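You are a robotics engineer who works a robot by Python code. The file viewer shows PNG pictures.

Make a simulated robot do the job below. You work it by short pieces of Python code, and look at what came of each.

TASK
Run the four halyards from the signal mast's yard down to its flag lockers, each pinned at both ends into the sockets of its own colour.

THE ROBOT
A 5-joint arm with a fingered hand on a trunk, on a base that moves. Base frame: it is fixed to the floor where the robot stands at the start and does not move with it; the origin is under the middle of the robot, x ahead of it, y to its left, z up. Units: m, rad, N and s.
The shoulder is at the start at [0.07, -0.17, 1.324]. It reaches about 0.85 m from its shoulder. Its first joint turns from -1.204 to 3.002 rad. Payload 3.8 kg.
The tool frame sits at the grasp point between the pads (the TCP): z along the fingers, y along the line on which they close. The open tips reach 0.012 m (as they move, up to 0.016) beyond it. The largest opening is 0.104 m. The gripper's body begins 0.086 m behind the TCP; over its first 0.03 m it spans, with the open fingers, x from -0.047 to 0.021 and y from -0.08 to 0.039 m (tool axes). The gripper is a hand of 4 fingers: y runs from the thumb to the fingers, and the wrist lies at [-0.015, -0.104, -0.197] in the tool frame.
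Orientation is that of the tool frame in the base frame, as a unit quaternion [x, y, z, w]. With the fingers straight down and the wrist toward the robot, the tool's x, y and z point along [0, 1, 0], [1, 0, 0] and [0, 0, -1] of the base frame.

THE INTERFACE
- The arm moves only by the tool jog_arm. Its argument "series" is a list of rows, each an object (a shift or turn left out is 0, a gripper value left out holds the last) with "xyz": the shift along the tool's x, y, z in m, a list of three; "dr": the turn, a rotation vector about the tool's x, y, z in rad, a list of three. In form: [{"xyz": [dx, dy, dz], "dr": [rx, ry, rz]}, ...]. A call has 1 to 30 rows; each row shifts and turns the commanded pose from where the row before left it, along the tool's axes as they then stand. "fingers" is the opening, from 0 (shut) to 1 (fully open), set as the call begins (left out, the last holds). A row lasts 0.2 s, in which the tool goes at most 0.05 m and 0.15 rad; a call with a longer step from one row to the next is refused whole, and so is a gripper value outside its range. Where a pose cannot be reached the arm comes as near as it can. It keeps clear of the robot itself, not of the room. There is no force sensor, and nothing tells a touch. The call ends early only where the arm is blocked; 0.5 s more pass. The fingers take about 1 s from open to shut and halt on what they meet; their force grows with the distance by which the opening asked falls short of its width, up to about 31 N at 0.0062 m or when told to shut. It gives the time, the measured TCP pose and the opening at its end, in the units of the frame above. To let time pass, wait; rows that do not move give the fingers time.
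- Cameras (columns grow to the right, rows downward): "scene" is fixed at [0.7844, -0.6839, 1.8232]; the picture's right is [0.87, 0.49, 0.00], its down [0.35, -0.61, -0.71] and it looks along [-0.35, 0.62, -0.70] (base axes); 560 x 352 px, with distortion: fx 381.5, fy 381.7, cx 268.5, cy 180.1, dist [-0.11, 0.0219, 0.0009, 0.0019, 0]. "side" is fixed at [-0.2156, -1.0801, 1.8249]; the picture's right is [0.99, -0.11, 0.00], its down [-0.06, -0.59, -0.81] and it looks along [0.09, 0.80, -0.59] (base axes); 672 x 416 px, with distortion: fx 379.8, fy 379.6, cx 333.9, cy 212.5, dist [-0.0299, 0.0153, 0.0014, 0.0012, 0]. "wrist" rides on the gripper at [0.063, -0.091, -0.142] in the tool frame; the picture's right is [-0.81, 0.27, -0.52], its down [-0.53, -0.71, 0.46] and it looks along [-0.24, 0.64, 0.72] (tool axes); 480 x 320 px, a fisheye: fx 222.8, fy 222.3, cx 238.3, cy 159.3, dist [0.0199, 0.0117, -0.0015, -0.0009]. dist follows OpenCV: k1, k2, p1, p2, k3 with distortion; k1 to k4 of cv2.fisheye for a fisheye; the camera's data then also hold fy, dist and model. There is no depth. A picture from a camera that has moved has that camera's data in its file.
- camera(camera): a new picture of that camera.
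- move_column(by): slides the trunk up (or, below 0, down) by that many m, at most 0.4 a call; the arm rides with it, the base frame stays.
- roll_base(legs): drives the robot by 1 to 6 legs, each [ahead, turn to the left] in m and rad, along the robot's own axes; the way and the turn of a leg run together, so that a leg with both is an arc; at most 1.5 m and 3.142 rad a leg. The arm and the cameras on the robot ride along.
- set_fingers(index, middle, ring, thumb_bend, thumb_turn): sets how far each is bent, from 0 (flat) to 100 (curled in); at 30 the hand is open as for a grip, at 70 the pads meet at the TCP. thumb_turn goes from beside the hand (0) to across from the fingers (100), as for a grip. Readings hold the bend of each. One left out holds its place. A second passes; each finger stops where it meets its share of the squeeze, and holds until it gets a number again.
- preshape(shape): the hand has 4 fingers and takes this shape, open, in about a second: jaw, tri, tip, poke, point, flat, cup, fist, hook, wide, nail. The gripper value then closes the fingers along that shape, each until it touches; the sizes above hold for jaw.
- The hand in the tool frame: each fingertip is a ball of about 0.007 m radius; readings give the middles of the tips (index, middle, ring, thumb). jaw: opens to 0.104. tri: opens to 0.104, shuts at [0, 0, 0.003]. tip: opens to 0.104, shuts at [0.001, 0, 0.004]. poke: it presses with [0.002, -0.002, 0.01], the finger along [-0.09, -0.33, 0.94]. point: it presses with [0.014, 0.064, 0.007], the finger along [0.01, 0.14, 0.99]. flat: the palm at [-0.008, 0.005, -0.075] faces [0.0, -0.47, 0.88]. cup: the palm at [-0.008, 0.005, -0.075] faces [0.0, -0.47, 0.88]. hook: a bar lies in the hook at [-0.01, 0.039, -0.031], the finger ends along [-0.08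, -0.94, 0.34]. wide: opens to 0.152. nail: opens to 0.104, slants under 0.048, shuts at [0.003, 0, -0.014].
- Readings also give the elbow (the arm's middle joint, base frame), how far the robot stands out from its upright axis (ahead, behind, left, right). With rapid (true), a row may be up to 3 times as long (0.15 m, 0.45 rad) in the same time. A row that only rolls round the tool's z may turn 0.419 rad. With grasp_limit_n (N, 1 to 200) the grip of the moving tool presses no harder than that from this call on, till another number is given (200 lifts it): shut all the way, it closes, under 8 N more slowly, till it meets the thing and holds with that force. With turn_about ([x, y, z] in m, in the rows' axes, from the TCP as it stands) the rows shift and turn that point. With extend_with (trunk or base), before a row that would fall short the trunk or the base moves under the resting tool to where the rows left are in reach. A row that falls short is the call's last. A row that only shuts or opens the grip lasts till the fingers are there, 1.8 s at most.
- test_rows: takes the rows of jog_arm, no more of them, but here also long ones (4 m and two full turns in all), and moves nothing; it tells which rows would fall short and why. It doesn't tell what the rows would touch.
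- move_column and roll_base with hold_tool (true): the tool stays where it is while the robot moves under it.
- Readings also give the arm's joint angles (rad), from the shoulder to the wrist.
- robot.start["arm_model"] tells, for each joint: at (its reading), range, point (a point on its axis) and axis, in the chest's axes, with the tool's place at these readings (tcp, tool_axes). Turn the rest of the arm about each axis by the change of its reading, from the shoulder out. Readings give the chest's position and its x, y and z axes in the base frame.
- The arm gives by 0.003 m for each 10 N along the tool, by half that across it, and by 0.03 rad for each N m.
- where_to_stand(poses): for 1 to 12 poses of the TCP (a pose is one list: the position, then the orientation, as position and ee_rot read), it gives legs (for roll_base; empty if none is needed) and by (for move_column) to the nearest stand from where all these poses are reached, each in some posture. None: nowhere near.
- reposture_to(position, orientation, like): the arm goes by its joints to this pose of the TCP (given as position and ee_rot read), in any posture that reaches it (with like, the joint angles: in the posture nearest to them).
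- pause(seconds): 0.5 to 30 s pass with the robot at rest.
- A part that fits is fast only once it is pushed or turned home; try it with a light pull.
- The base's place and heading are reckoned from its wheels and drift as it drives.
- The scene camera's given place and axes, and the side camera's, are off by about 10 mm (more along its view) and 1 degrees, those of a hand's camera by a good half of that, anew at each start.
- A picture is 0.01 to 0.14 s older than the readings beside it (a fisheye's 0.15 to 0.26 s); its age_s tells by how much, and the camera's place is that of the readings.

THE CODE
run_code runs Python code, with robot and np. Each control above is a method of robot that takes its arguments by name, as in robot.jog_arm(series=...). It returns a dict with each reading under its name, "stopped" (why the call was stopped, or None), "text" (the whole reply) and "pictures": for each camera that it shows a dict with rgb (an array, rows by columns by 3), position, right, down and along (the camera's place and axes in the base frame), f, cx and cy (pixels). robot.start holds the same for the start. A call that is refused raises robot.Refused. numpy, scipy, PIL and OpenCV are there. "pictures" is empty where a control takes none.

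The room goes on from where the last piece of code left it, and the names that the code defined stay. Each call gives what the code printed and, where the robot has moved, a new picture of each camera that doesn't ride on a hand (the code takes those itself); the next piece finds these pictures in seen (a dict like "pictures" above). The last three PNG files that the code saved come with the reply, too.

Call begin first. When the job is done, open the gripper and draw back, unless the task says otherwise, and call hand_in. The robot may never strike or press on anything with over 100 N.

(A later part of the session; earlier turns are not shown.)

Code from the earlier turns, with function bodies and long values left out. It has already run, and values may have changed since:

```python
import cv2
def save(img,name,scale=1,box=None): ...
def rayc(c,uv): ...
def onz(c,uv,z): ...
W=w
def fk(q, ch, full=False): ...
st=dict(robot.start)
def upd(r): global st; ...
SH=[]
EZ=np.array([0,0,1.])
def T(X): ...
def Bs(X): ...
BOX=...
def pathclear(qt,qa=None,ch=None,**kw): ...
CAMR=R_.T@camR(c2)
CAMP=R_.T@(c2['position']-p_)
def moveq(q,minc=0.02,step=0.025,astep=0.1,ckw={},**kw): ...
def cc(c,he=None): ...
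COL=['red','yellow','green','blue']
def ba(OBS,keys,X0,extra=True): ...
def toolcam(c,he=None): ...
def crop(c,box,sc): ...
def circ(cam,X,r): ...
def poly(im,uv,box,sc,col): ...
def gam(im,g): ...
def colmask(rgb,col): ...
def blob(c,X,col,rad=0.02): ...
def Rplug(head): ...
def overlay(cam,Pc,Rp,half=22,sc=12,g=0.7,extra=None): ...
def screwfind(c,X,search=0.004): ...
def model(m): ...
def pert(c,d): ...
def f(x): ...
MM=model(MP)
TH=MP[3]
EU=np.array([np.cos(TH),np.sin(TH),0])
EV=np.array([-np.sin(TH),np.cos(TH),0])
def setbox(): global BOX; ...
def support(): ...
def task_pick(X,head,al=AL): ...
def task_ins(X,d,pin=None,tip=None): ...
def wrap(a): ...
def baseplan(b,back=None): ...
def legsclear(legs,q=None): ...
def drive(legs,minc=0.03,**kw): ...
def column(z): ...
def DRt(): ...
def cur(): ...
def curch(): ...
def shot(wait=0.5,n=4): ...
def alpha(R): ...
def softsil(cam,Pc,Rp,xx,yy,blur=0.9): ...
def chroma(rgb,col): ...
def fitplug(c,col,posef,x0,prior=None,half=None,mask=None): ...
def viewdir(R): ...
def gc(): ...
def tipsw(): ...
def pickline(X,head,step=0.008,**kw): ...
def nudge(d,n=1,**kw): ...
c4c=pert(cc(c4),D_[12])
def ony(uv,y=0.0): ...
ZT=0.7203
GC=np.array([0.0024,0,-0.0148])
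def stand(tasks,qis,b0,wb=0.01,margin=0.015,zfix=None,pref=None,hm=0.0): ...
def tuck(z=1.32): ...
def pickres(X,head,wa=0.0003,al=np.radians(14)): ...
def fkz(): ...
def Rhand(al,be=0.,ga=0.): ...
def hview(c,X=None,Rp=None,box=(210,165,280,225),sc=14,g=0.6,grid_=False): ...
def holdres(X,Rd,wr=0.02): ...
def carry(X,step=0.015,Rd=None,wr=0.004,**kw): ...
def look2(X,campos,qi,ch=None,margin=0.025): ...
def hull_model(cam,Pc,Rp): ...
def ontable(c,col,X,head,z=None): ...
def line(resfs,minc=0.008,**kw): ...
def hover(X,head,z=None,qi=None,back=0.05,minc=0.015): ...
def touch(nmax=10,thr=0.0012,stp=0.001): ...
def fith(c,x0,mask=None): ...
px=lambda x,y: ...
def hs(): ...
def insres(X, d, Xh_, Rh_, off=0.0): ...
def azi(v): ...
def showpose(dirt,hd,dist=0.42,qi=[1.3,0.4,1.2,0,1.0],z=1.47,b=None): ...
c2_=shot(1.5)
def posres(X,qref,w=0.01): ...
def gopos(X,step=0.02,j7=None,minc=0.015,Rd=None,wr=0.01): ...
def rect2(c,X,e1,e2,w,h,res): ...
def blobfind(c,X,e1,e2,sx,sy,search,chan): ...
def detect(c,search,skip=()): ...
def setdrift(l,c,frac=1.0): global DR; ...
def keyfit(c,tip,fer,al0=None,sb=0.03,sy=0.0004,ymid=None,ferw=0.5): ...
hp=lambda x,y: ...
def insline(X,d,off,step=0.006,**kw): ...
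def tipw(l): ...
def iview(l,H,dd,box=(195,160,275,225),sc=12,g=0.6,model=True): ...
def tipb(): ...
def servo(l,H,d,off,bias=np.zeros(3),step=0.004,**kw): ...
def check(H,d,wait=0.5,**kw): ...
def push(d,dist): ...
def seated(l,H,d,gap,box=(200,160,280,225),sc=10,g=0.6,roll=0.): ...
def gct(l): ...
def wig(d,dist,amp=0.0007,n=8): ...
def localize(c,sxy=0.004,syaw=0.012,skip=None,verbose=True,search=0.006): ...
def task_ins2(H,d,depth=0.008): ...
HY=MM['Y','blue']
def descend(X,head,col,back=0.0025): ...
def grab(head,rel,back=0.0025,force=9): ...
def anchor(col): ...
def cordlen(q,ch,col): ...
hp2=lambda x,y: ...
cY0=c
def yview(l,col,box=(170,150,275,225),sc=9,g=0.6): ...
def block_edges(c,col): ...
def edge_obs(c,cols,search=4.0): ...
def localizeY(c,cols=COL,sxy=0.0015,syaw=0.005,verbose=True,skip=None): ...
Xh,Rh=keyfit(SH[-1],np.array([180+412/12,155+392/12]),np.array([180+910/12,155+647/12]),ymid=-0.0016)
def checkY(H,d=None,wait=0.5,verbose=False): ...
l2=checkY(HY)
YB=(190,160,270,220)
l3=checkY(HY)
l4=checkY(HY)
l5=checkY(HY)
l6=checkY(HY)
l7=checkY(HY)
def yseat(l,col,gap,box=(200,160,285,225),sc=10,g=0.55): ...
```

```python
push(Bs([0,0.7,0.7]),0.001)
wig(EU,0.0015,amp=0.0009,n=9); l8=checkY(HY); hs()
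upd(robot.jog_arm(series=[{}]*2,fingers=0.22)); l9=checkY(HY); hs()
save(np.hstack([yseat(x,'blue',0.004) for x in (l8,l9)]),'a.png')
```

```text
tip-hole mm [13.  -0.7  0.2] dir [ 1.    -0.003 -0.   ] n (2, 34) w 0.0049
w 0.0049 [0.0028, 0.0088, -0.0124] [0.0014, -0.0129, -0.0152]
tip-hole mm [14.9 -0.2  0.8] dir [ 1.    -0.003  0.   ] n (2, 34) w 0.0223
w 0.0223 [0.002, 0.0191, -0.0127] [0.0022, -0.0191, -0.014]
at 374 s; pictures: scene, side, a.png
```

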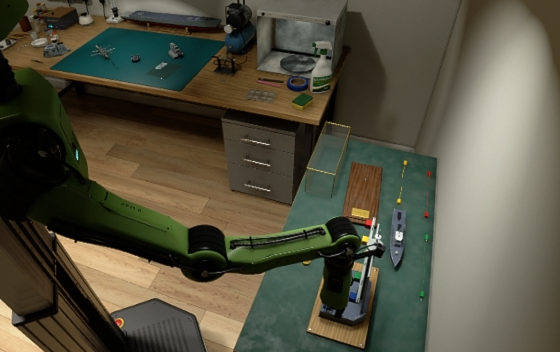

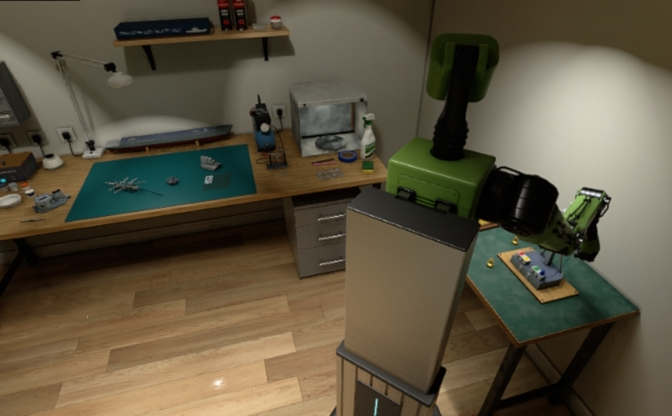

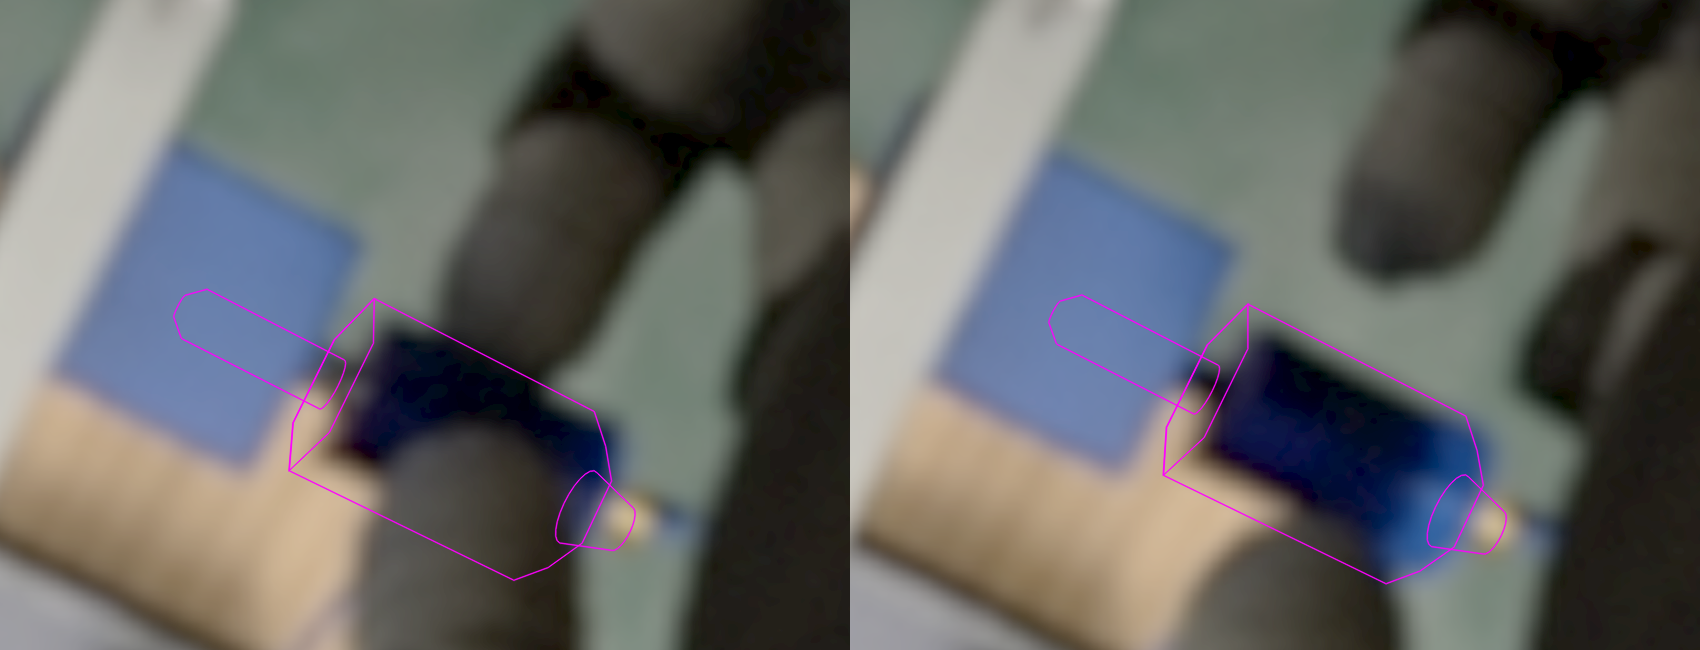

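```python
def gct(l):
    p,R=l['ttrue']; return p+R@(GC+[0,-0.0004,0])
def recentre(l,H,d,gap,chk,back=0.0135):
    Gt=H-d*(gap+back)
    for i in range(2):
        dl=Gt-gct(l); print('recentre',(cur()[1].T@dl*1000).round(1))
        if np.linalg.norm(dl)<0.0006: break
        insline(tipb()+dl,cur()[1]@Rh[:,0],0,0.003); l=chk(H,d)
    print('left',(cur()[1].T@(Gt-gct(l))*1000).round(1)); return l
la=recentre(l9,HY,EU,0.0053,checkY)
upd(robot.jog_arm(series=[{}],fingers=0.0,grasp_limit_n=9)); lb=checkY(HY,wait=1.0); hs()
upd(robot.jog_arm(series=[{}]*3,fingers=0.0,grasp_limit_n=16)); lc=checkY(HY); hs()
save(np.hstack([yseat(x,'blue',0.004,(205,155,285,225),7) for x in (la,lb,lc)]),'a.png')
```

```text
recentre [-6.6 -0.9  6.9]
tip-hole mm [ 7.7  4.7 -5.7] dir [ 1.    -0.004 -0.001] n (2, 37) w 0.0223
recentre [ 1.3  0.4 -0.3]
tip-hole mm [ 9.1  3.7 -6.2] dir [ 1.    -0.004 -0.002] n (2, 36) w 0.0223
left [-0.1 -0.6 -0.4]
tip-hole mm [ 9.1  3.9 -6.5] dir [ 1.    -0.004 -0.001] n (2, 36) w 0.0068
w 0.0068 [0.0026, 0.01, -0.013] [0.0024, -0.0133, -0.0156]
tip-hole mm [ 9.   3.8 -6.6] dir [ 1.    -0.004 -0.002] n (2, 36) w 0.0052
w 0.0052 [0.0036, 0.0097, -0.013] [0.0033, -0.0123, -0.0164]
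at 380 s; pictures: scene, side, a.png
```

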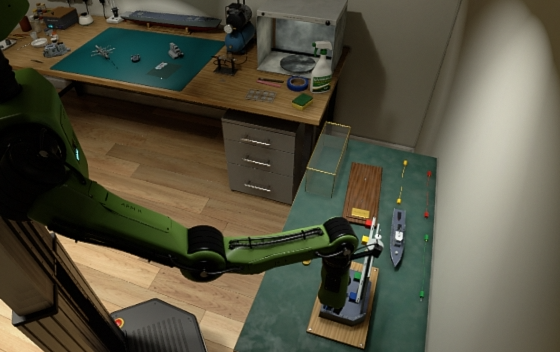

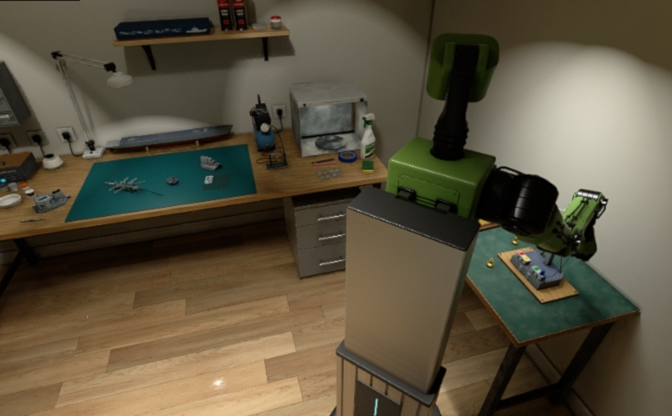

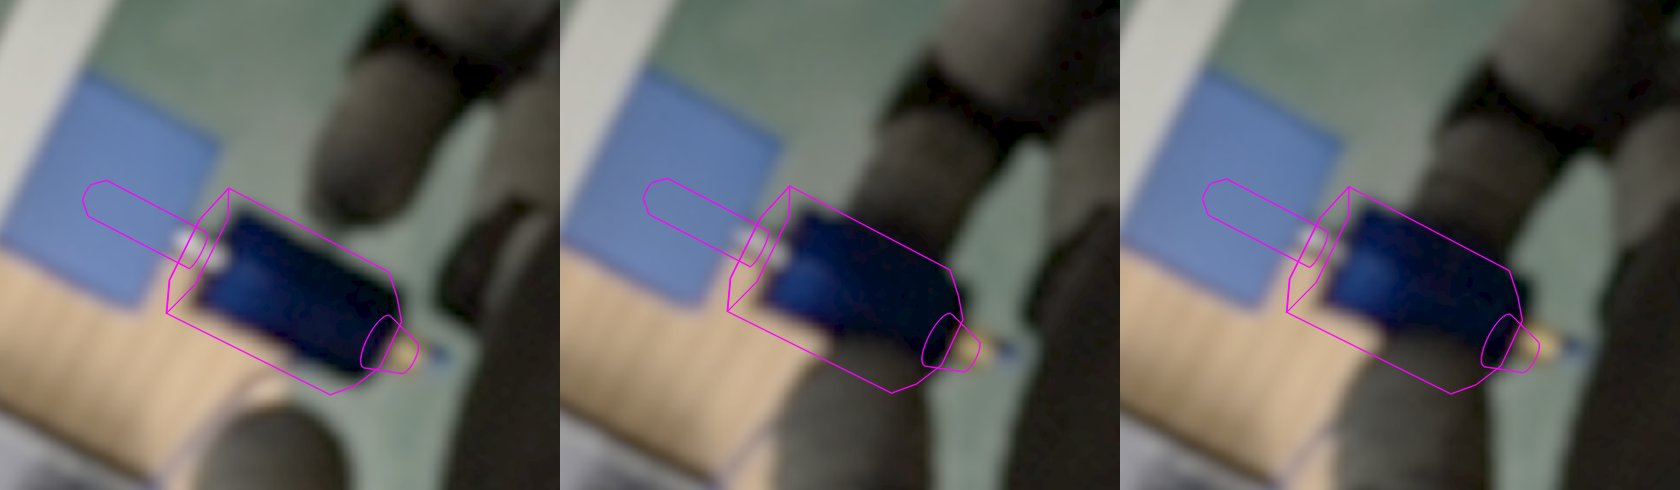

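```python
ls=[]
for dd in (0.004,0.003):
    wig(EU,dd); ls.append(checkY(HY)); hs()
save(np.hstack([yseat(x,'blue',0.0,(205,155,285,225),10) for x in ls]),'a.png')
```

```text
Traceback (most recent call last):
  File "code90", line 4, in <module>
    wig(EU,dd); ls.append(checkY(HY)); hs()
    ~~~^^^^^^^
  File "code70", line 6, in wig
    return line([insres(x,dd,Xh,Rh) for x in pts])
  File "code44", line 27, in line
    if sd.min()<minc: raise Exception(f'body clearance {sd.min()} {np.unravel_index(sd.argmin(),sd.shape)} {ks} {qn}')
                      ^^^^^^^^^^^^^^^^^^^^^^^^^^^^^^^^^^^^^^^^^^^^^^^^^^^^^^^^^^^^^^^^^^^^^^^^^^^^^^^^^^^^^^^^^^^^^^^^
Exception: body clearance 0.007434093189590296 (np.int64(3), np.int64(7)) ['table', 'wall', 'board', 'deck', 'lockers', 'mast', 'legs', 'yard', 'top', 'ship', 'glass', 'plinth', 'brass1', 'brass2', 'p_lblue'] [ 0.7757  0.2722  0.8047 -1.6175  2.1615]
at 380 s; pictures: none, as the robot has not moved
```

```python
BOX['yard']=([0.699,-0.325,0.965],[0.715,-0.053,1.0])
for k in COL:
    t=T(MM['Y',k]); BOX['yb'+k]=([0.685,t[1]-0.009,0.951],[0.71,t[1]+0.009,0.9695])
ls=[]
for dd in (0.004,0.003):
    wig(EU,dd); ls.append(checkY(HY)); hs()
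save(np.hstack([yseat(x,'blue',0.0,(205,155,285,225),10) for x in ls]),'a.png')
```

```text
tip-hole mm [10.3  3.4 -7.5] dir [ 1.    -0.005 -0.003] n (2, 36) w 0.0052
w 0.0052 [0.0037, 0.0081, -0.0139] [0.0025, -0.0122, -0.0152]
tip-hole mm [12.   3.2 -8.2] dir [ 1.    -0.003 -0.005] n (2, 35) w 0.0037
w 0.0037 [0.005, 0.0076, -0.0138] [0.0022, -0.0123, -0.0153]
at 385 s; pictures: scene, side, a.png
```

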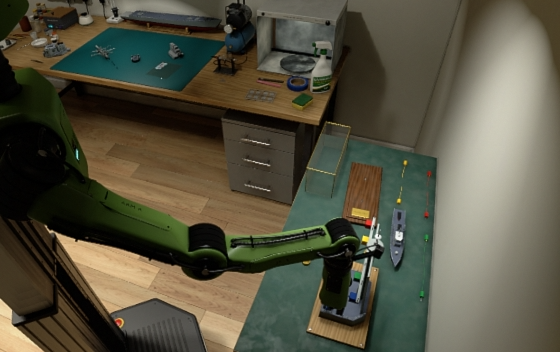

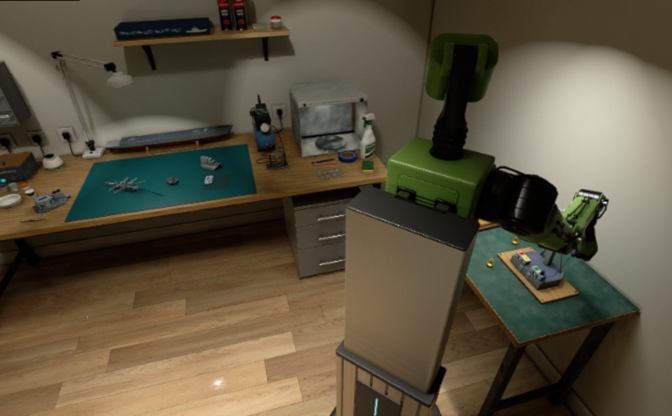

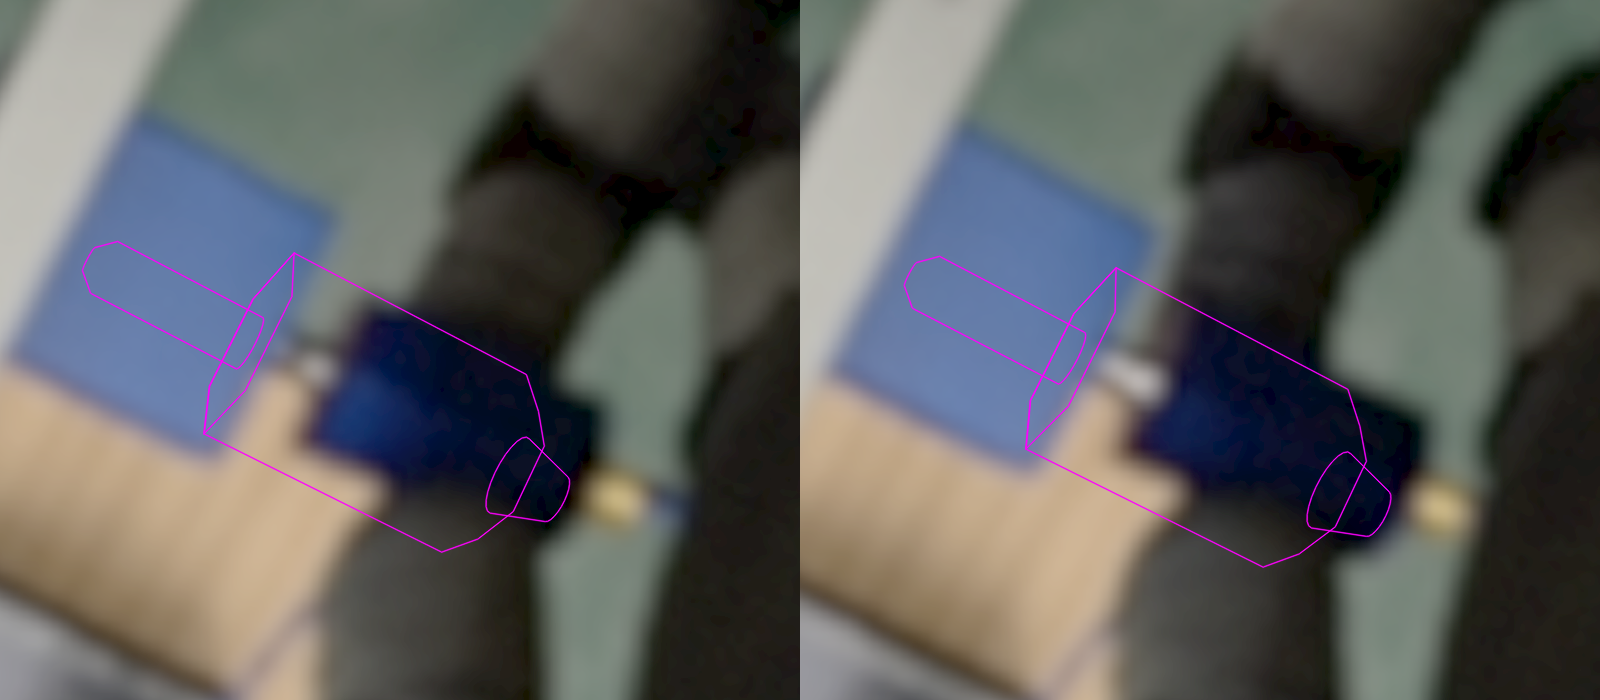

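```python
push(EU,-0.004); la=checkY(HY); hs()
upd(robot.jog_arm(series=[{}]*2,fingers=0.24)); lb=checkY(HY); hs()
push(EU,-0.008); lc=checkY(HY)
save(np.hstack([yseat(x,'blue',0.005,(195,150,280,225),7) for x in (la,lb,lc)]),'a.png')
```

```text
tip-hole mm [10.7  3.7 -8.4] dir [ 1.    -0.005 -0.005] n (2, 36) w 0.0034
w 0.0034 [0.0074, 0.0088, -0.0133] [0.0032, -0.0118, -0.0144]
tip-hole mm [12.7  3.7 -5.9] dir [ 1.    -0.003 -0.002] n (2, 35) w 0.0263
w 0.0263 [0.0031, 0.0199, -0.0148] [0.0018, -0.0212, -0.0148]
tip-hole mm [ 4.5  3.4 -5.4] dir [ 1.    -0.004 -0.   ] n (2, 38) w 0.0263
at 391 s; pictures: scene, side, a.png
```

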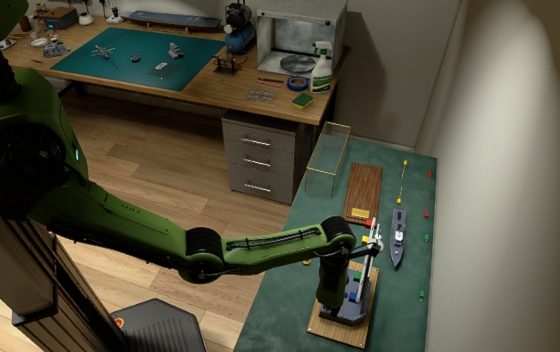

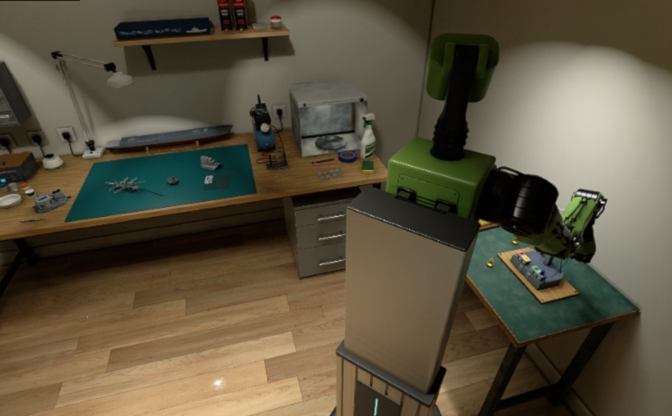

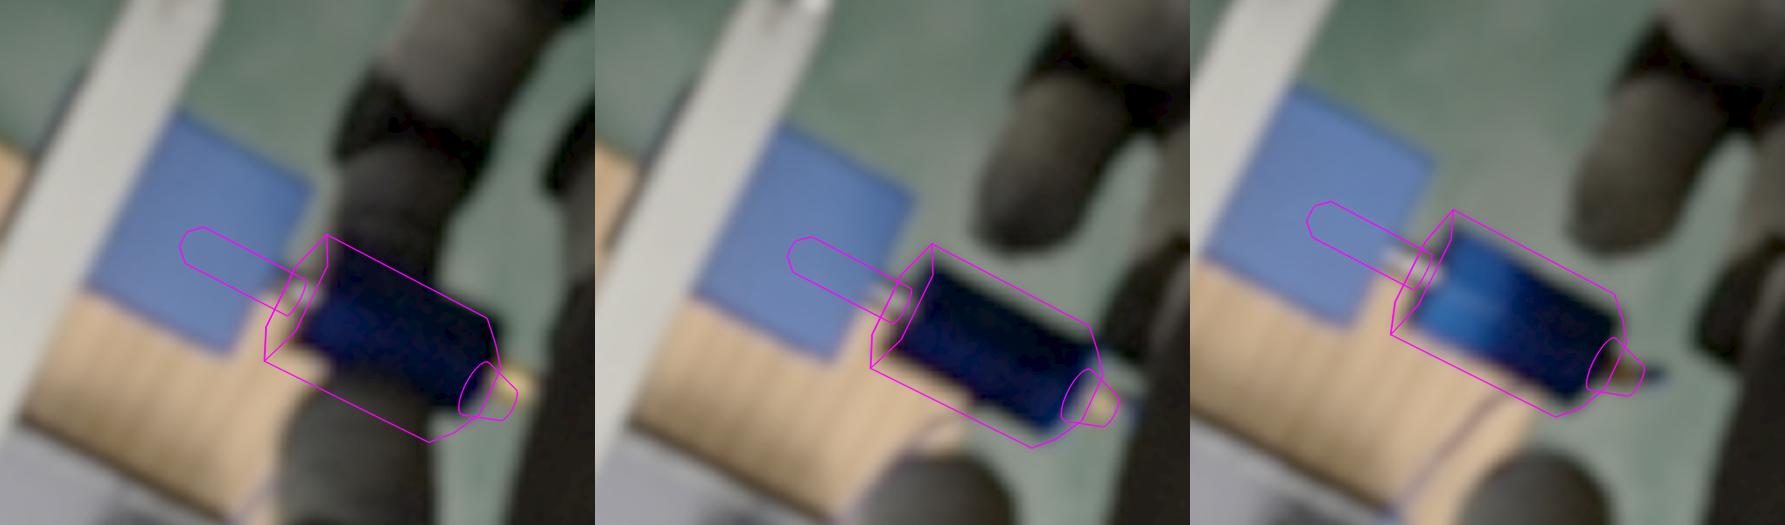

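```python
def gct(l):
    p,R=l['ttrue']; return p+R@(GC+[0,-0.001,0])
def rep(l,H): print('GC-hole mm',(T(gct(l)-H)*1000).round(1),'tool',(cur()[1].T@(gct(l)-H)*1000).round(1))
push(EU,-0.021); l=checkY(HY); rep(l,HY)
upd(robot.jog_arm(series=[{}],fingers=0.0,grasp_limit_n=8)); l=checkY(HY,wait=1.0); hs(); rep(l,HY)
l=recentre(l,HY,EU,0.005,checkY,back=0.036); rep(l,HY)
save(yseat(l,'blue',0.005,(180,140,290,230),9),'a.png')
```

```text
tip-hole mm [-17.1   3.4  -5.6] dir [ 1.    -0.004  0.002] n (1, 40) w 0.0263
GC-hole mm [-45.   -0.    0.2] tool [-44.7  -0.   -5.1]
tip-hole mm [-17.1   3.5  -5.4] dir [ 1.    -0.004  0.002] n (1, 40) w 0.0
w 0.0 [0.0046, 0.0032, -0.014] [0.0017, -0.0071, -0.015]
GC-hole mm [-44.9  -0.    0.4] tool [-44.6  -0.1  -5.2]
recentre [3.9 0.2 0.8]
tip-hole mm [-13.3   3.7  -6. ] dir [ 1.    -0.004  0.002] n (1, 40) w 0.0
recentre [ 0.1  0.  -0.3]
left [ 0.1  0.  -0.3]
GC-hole mm [-41.1   0.1  -0.2] tool [-40.9   0.   -4.2]
at 398 s; pictures: scene, side, a.png
```

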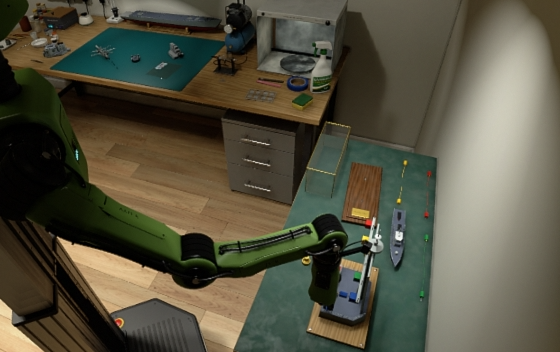

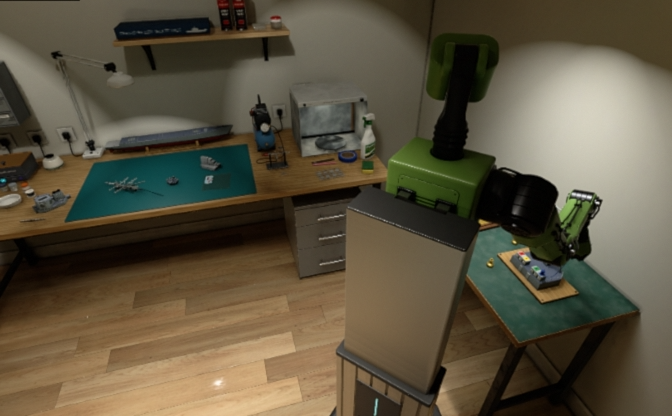

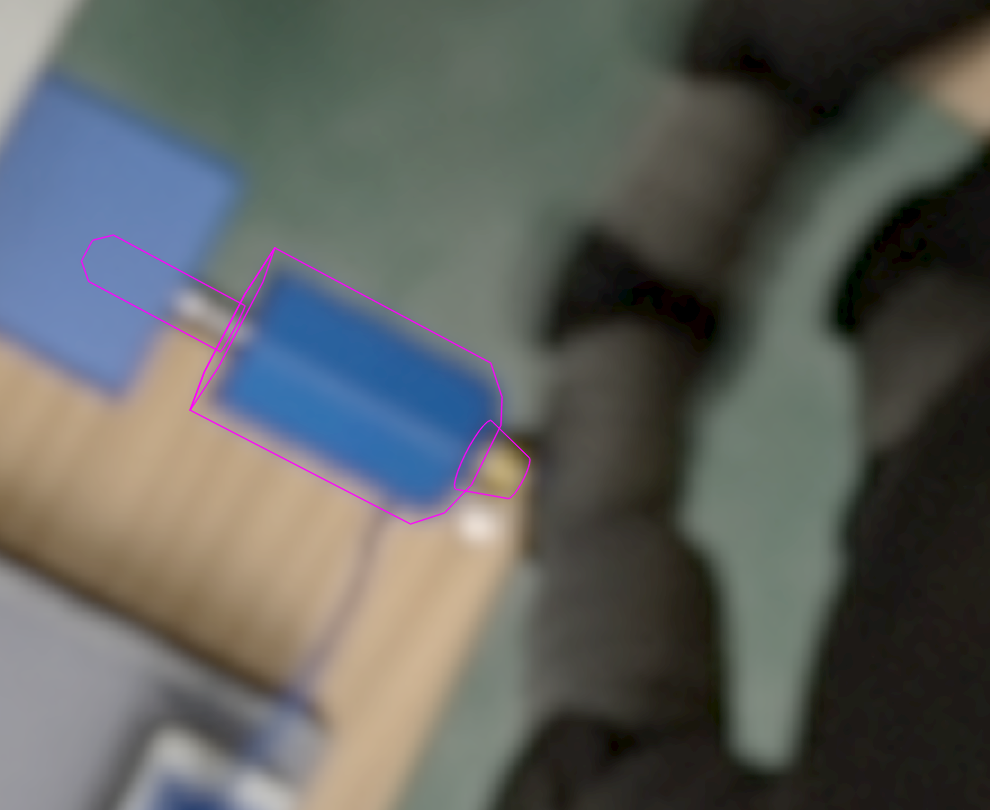

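```python
ls=[]
for dd in (0.006,0.003,0.003):
    push(EU,dd); l=checkY(HY); rep(l,HY); hs(); ls.append(l)
save(np.hstack([yseat(x,'blue',0.0,(190,150,275,225),7) for x in ls]),'a.png')
```

```text
tip-hole mm [-8.6  3.1 -6.2] dir [ 1.    -0.004  0.002] n (1, 40) w 0.0
GC-hole mm [-36.4  -0.4  -0.5] tool [-36.2   0.6  -3.7]
w 0.0 [0.0061, 0.002, -0.014] [0.0017, -0.0071, -0.015]
tip-hole mm [-6.9  3.2 -6.3] dir [ 1.    -0.005  0.002] n (2, 40) w 0.0
GC-hole mm [-34.8  -0.3  -0.6] tool [-34.6   0.6  -3.4]
w 0.0 [0.0061, 0.002, -0.014] [0.0017, -0.0071, -0.015]
tip-hole mm [-3.5  3.3 -6.7] dir [ 1.    -0.005  0.001] n (1, 40) w 0.0
GC-hole mm [-31.3  -0.2  -0.9] tool [-31.2   0.7  -2.7]
w 0.0 [0.0061, 0.002, -0.014] [0.0017, -0.0071, -0.015]
at 404 s; pictures: scene, side, a.png
```

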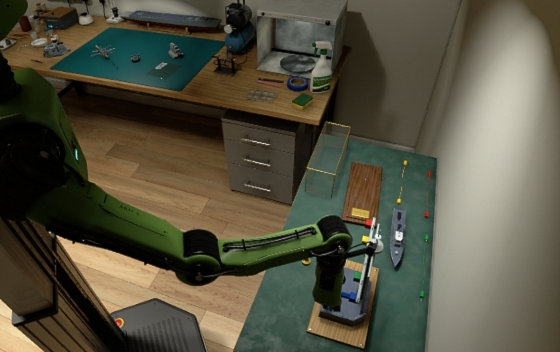

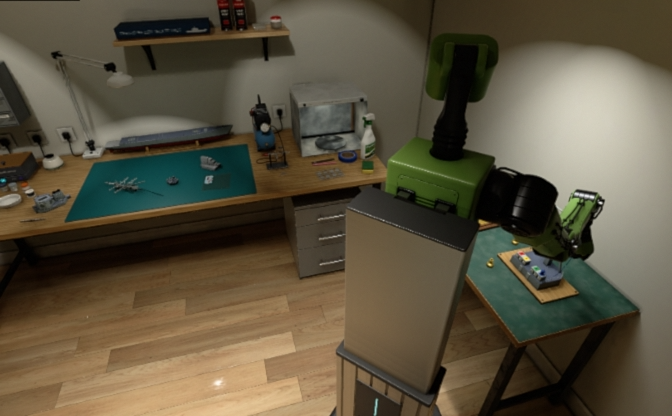

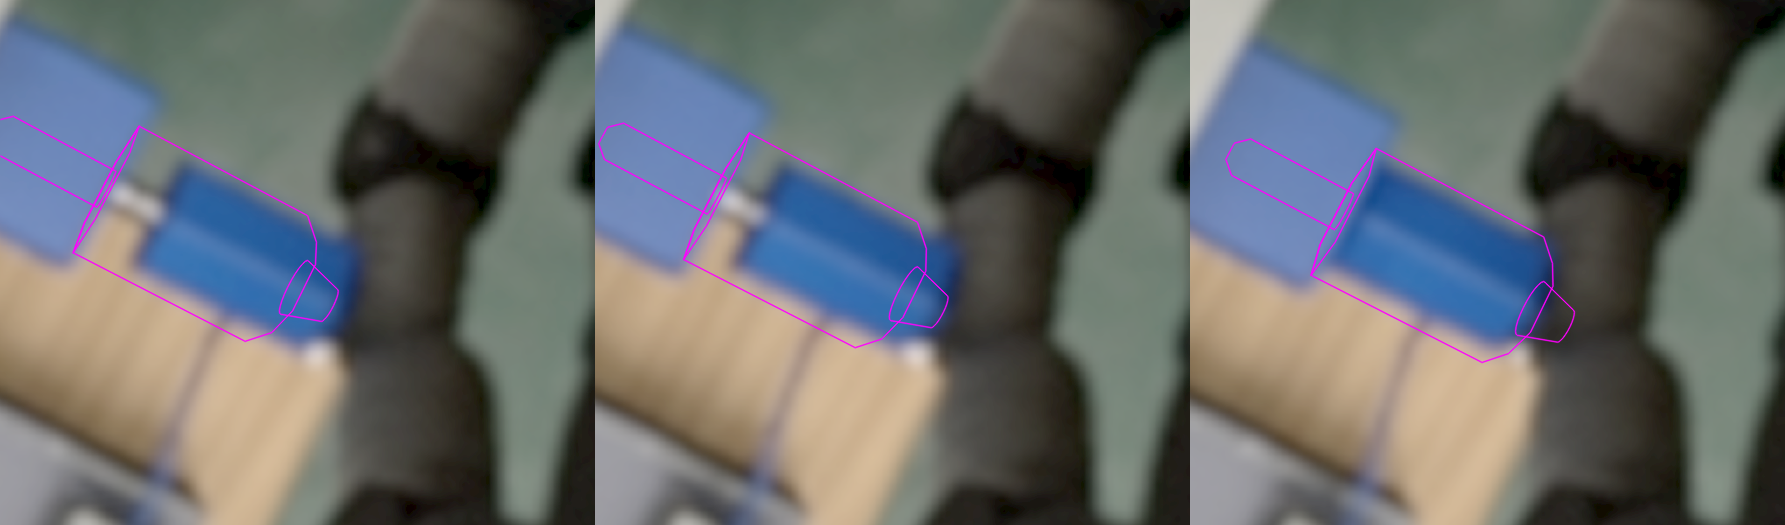

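```python
push(EU,0.0025); la=checkY(HY); rep(la,HY); print(st['chest axes'][0])
push(EU,-0.014); lb=checkY(HY); rep(lb,HY)
save(np.hstack([yseat(x,'blue',0.0,(180,145,270,225),9) for x in (la,lb)]),'a.png')
```

```text
tip-hole mm [-2.2  3.2 -6.5] dir [ 1.    -0.006 -0.001] n (1, 40) w 0.0
GC-hole mm [-30.   -0.3  -0.7] tool [-29.9   0.7  -2.8]
[0.6175, 0.7866, 0.001]
tip-hole mm [-12.6   3.8  -5.7] dir [ 1.    -0.004  0.002] n (1, 40) w 0.0
GC-hole mm [-40.4   0.3   0.1] tool [-40.2  -0.2  -4.3]
at 407 s; pictures: scene, side, a.png
```

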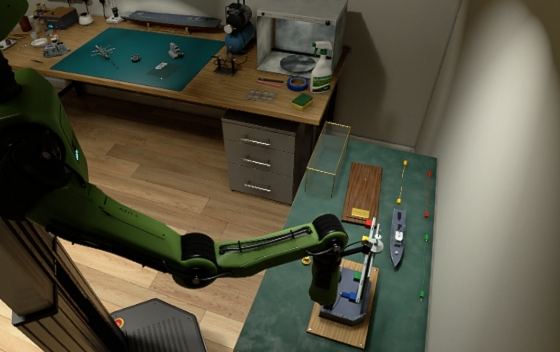

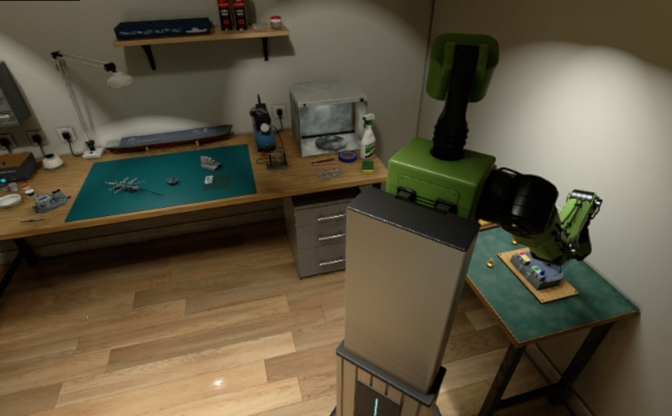

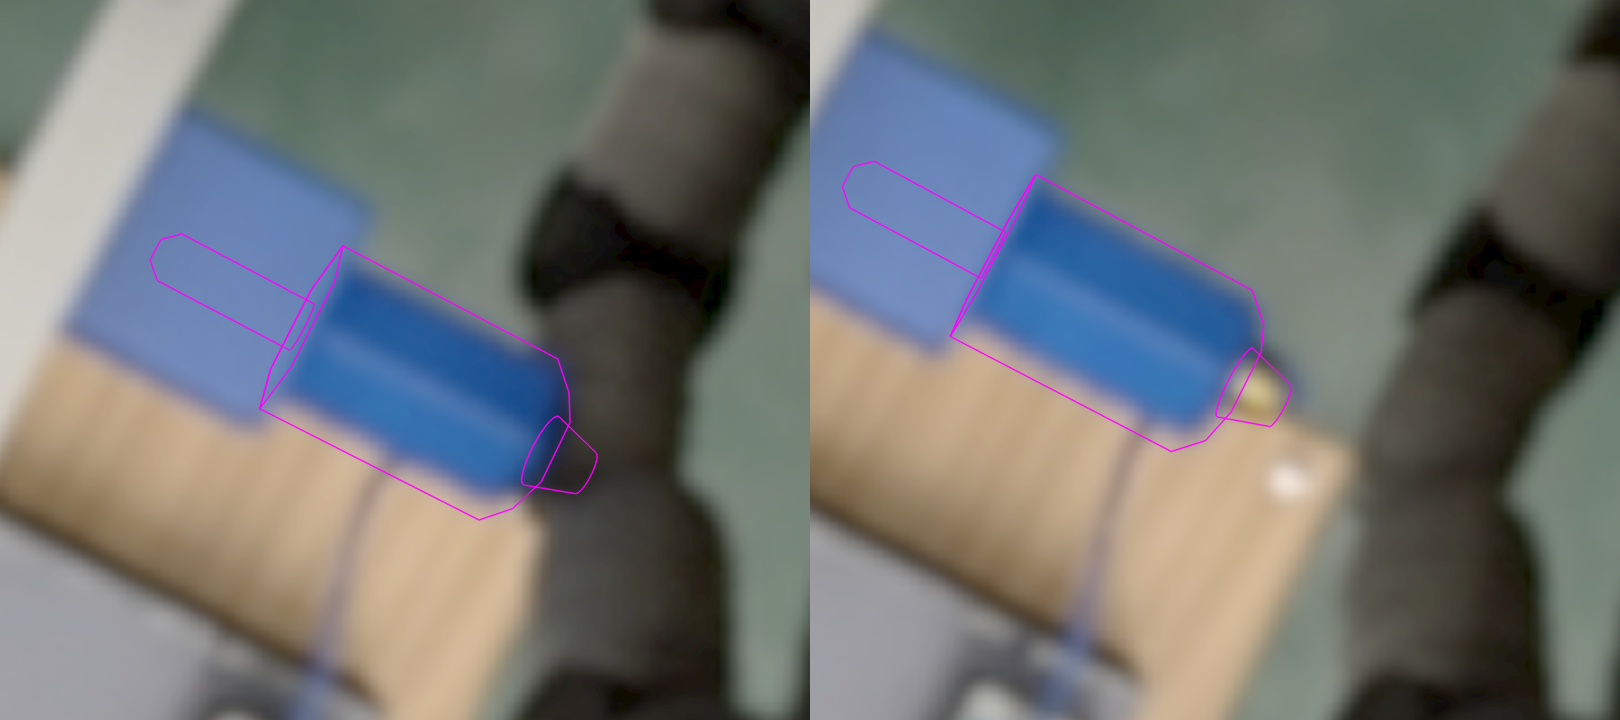

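```python
BOX['p_yblue']=([0.655,-0.316,0.953],[0.686,-0.301,0.968])
insline(tipb()-0.05*EU+0.02*EZ,EU,0,0.015)
q=np.array([0.1,0.2,1.9,-1.2,0.9]); print(pathclear(q),T(fk(q,curch())[0])); moveq(q)
c=shot(); l=localize(c); save(c['rgb'],'a.png',2)
# survey stand: look down on the wall strip
XS=Bs([0.90,0.17,0.727])
def task_cam(campos,X,px=(150,150)):
    dc=rayc(W,px)[0]
    def f(p,R):
        cp=p+R@CAMP; d=X-cp; return np.r_[0.3*(cp-campos),0.03*((R@CAMR).T@d/np.linalg.norm(d)-dc)]
    return f
b,o=stand([task_cam(Bs([0.84,0.12,1.02]),XS),task_pick(Bs([0.80,0.27,0.728]),TH+np.radians(90),np.radians(0))],[[0.6,0.1,1.2,-1.4,0.4],[0.5,0.1,1.0,-0.8,0.0]],np.array([0.15,0.3,0.2]),wb=0.002,zfix=1.3,margin=0.03)
print(baseplan(b))
```

```text
(np.float64(0.0382), 3, 'p_yblue') [ 0.5366 -0.2534  0.9969]
loc [-0.0009 -0.0001 -0.0041 -0.0003  0.     -0.0008] sd [0.0014 0.0014 0.0007] Lr:0.1 Yr:0.2 Ly:0.0 Yy:0.1 Yg:0.1 S0:0.2
base [-0.026   0.2998  0.7701] table [0.0239 0.3   ] 34.6
  q [ 1.334   0.831   0.4624 -1.6833  0.7261] z 1.05 res 0.0052 body clear 0.062 15 wall
  q [ 0.6804  0.4196  0.8532 -1.0358  0.3573] z 1.168 res 0.021 body clear 0.007 8 ship
[[0, 0.7766914173552957], [0.7580297100335693, 0], [0, -0.9013948859981618]]
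at 413 s; pictures: scene, side, a.png
```

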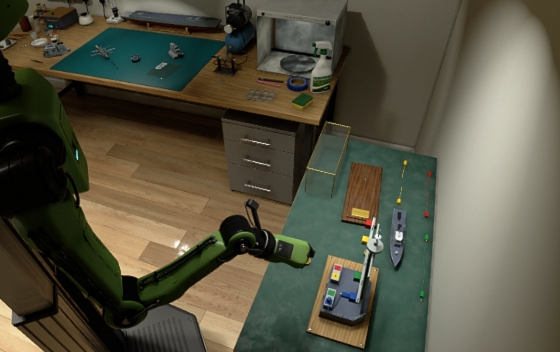

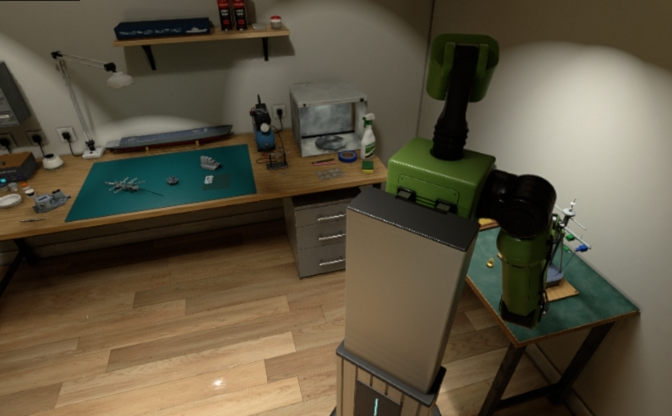

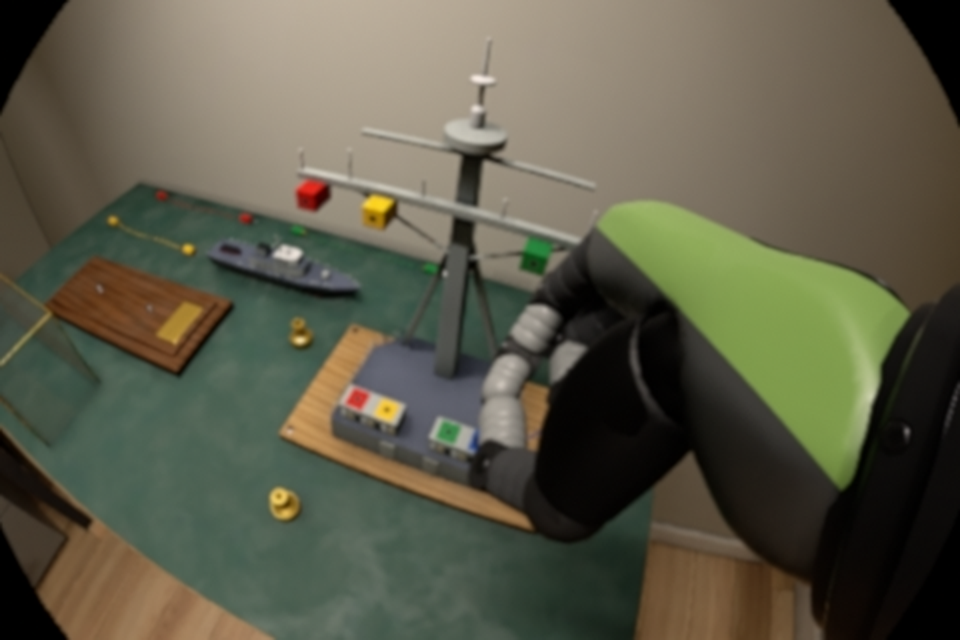

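```python
lS=l
def topmap(c,u0,u1,v0,v1,z=ZT,res=0.0008,g=0.7):
    im,uv=rect2(c,Bs([(u0+u1)/2,(v0+v1)/2,z]),-EV,-EU,v1-v0,u1-u0,res); im=gam(im,g)
    for v in np.arange(np.ceil(v0*10)/10,v1,0.1):
        x=int((v1-v)/res); cv2.line(im,(x,0),(x,im.shape[0]),(255,255,255),1); cv2.putText(im,f'{v:.1f}',(x+2,12),0,0.45,(255,255,0),1)
    for u in np.arange(np.ceil(u0*10)/10,u1,0.1):
        y=int((u1-u)/res); cv2.line(im,(0,y),(im.shape[1],y),(255,255,255),1); cv2.putText(im,f'{u:.1f}',(2,y-2),0,0.45,(255,255,0),1)
    return im
save(topmap(lS,0.38,0.98,-0.5,0.68),'a.png'); save(topmap(c2_,0.38,0.98,-0.5,0.68),'b.png')
lY=localizeY(cY0,verbose=False)
print('skirting',T(onz(lY,(517/2.5,245/2.5),0)),T(onz(lY,(607/2.5,42/2.5),0)),'corner',T(onz(lY,(305/2.5,191/2.5),ZT)),'grnB',T(onz(lY,(189/2.5,578/2.5),ZT+.006)))
print('legs',T(onz(SH[-1] if False else c4c,(10,10),0))*0)
```

```text
skirting [ 0.9216 -0.6791  0.    ] [ 0.9271 -1.278   0.    ] corner [ 0.932  -0.4422  0.7203] grnB [ 0.9102 -0.0971  0.7263]
legs [0. 0. 0.]
at 413 s; pictures: a.png, b.png
```

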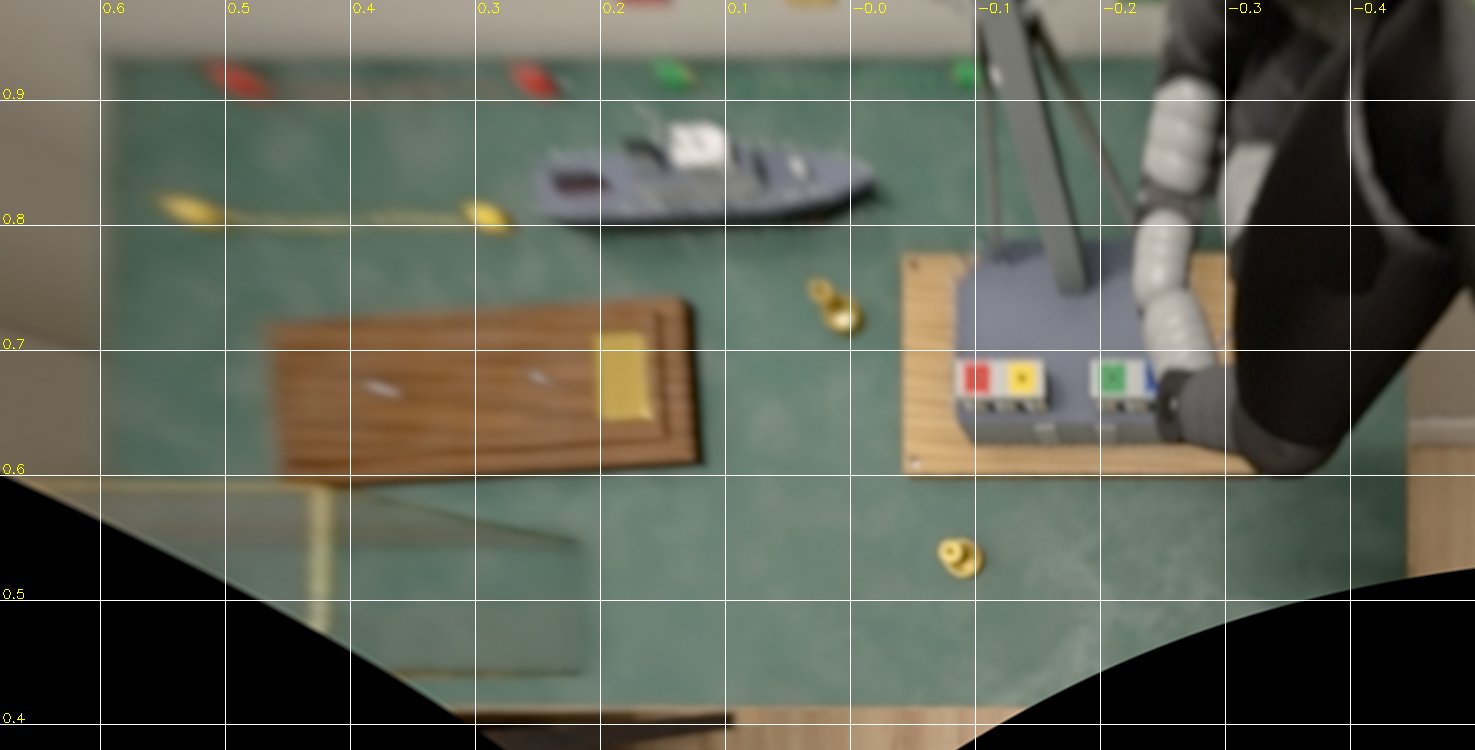

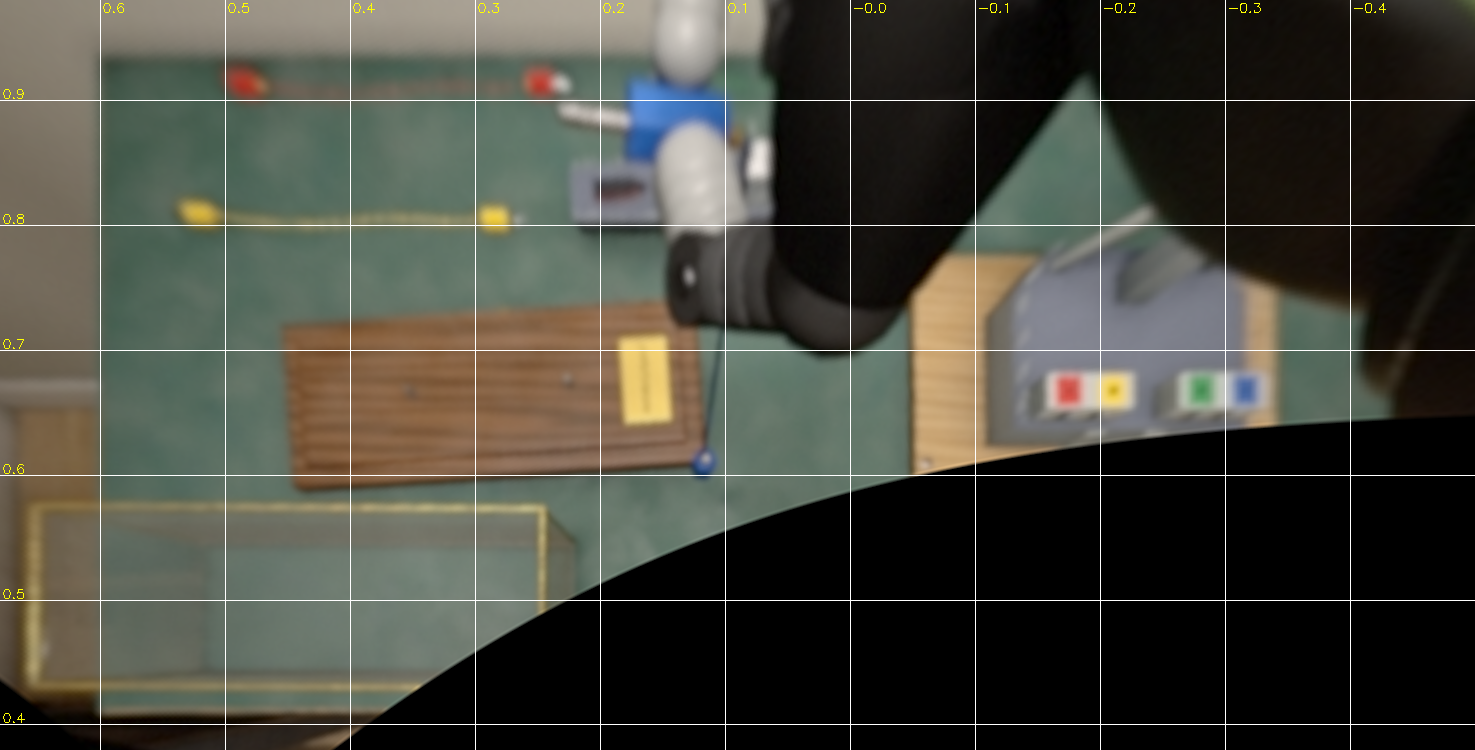

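```python
cF=[c for c in SH if abs(c['st']['clock']-341)<0.6][0]
for nm,p in [('table leg',(168,323)),('table leg b',(178,300)),('desk leg',(97,314)),('drawer',(69,321)),('drawer2',(0,370))]:
    print(nm,T(onz(cF,(p[0]/2,p[1]/2),0)))
save(gam(crop(cF,(0,20,130,200),5),0.5),'a.png')
cD=[c for c in SH if abs(c['st']['clock']-246.6)<0.6][0]
ims=[]
for c_ in (cD,lS,SH[[i for i,c in enumerate(SH) if abs(c['st']['clock']-88.7)<0.6][0]]):
    im=gam(rect2(c_,Bs([0.817,0.11,0.77]),-EV,-EZ,0.30,0.12,0.0004)[0],0.7)
    for z in (0.72,0.74,0.76,0.78,0.80,0.82):
        y=int((0.83-z)/0.0004); cv2.line(im,(0,y),(40,y),(255,255,0),1); cv2.putText(im,f'{z}',(42,y+4),0,0.4,(255,255,0),1)
    for v in (0.25,0.2,0.15,0.1,0.05,0):
        x=int((0.26-v)/0.0004); cv2.line(im,(x,0),(x,20),(255,255,0),1); cv2.putText(im,f'{v}',(x+2,14),0,0.4,(255,255,0),1)
    ims.append(im)
save(np.vstack(ims),'b.png')
```

```text
table leg [0.4684 0.5344 0.    ]
table leg b [ 0.5251  0.5813 -0.    ]
desk leg [0.3215 0.6981 0.    ]
drawer [0.244  0.7355 0.    ]
drawer2 [0.0088 0.7382 0.    ]
at 413 s; pictures: a.png, b.png
```

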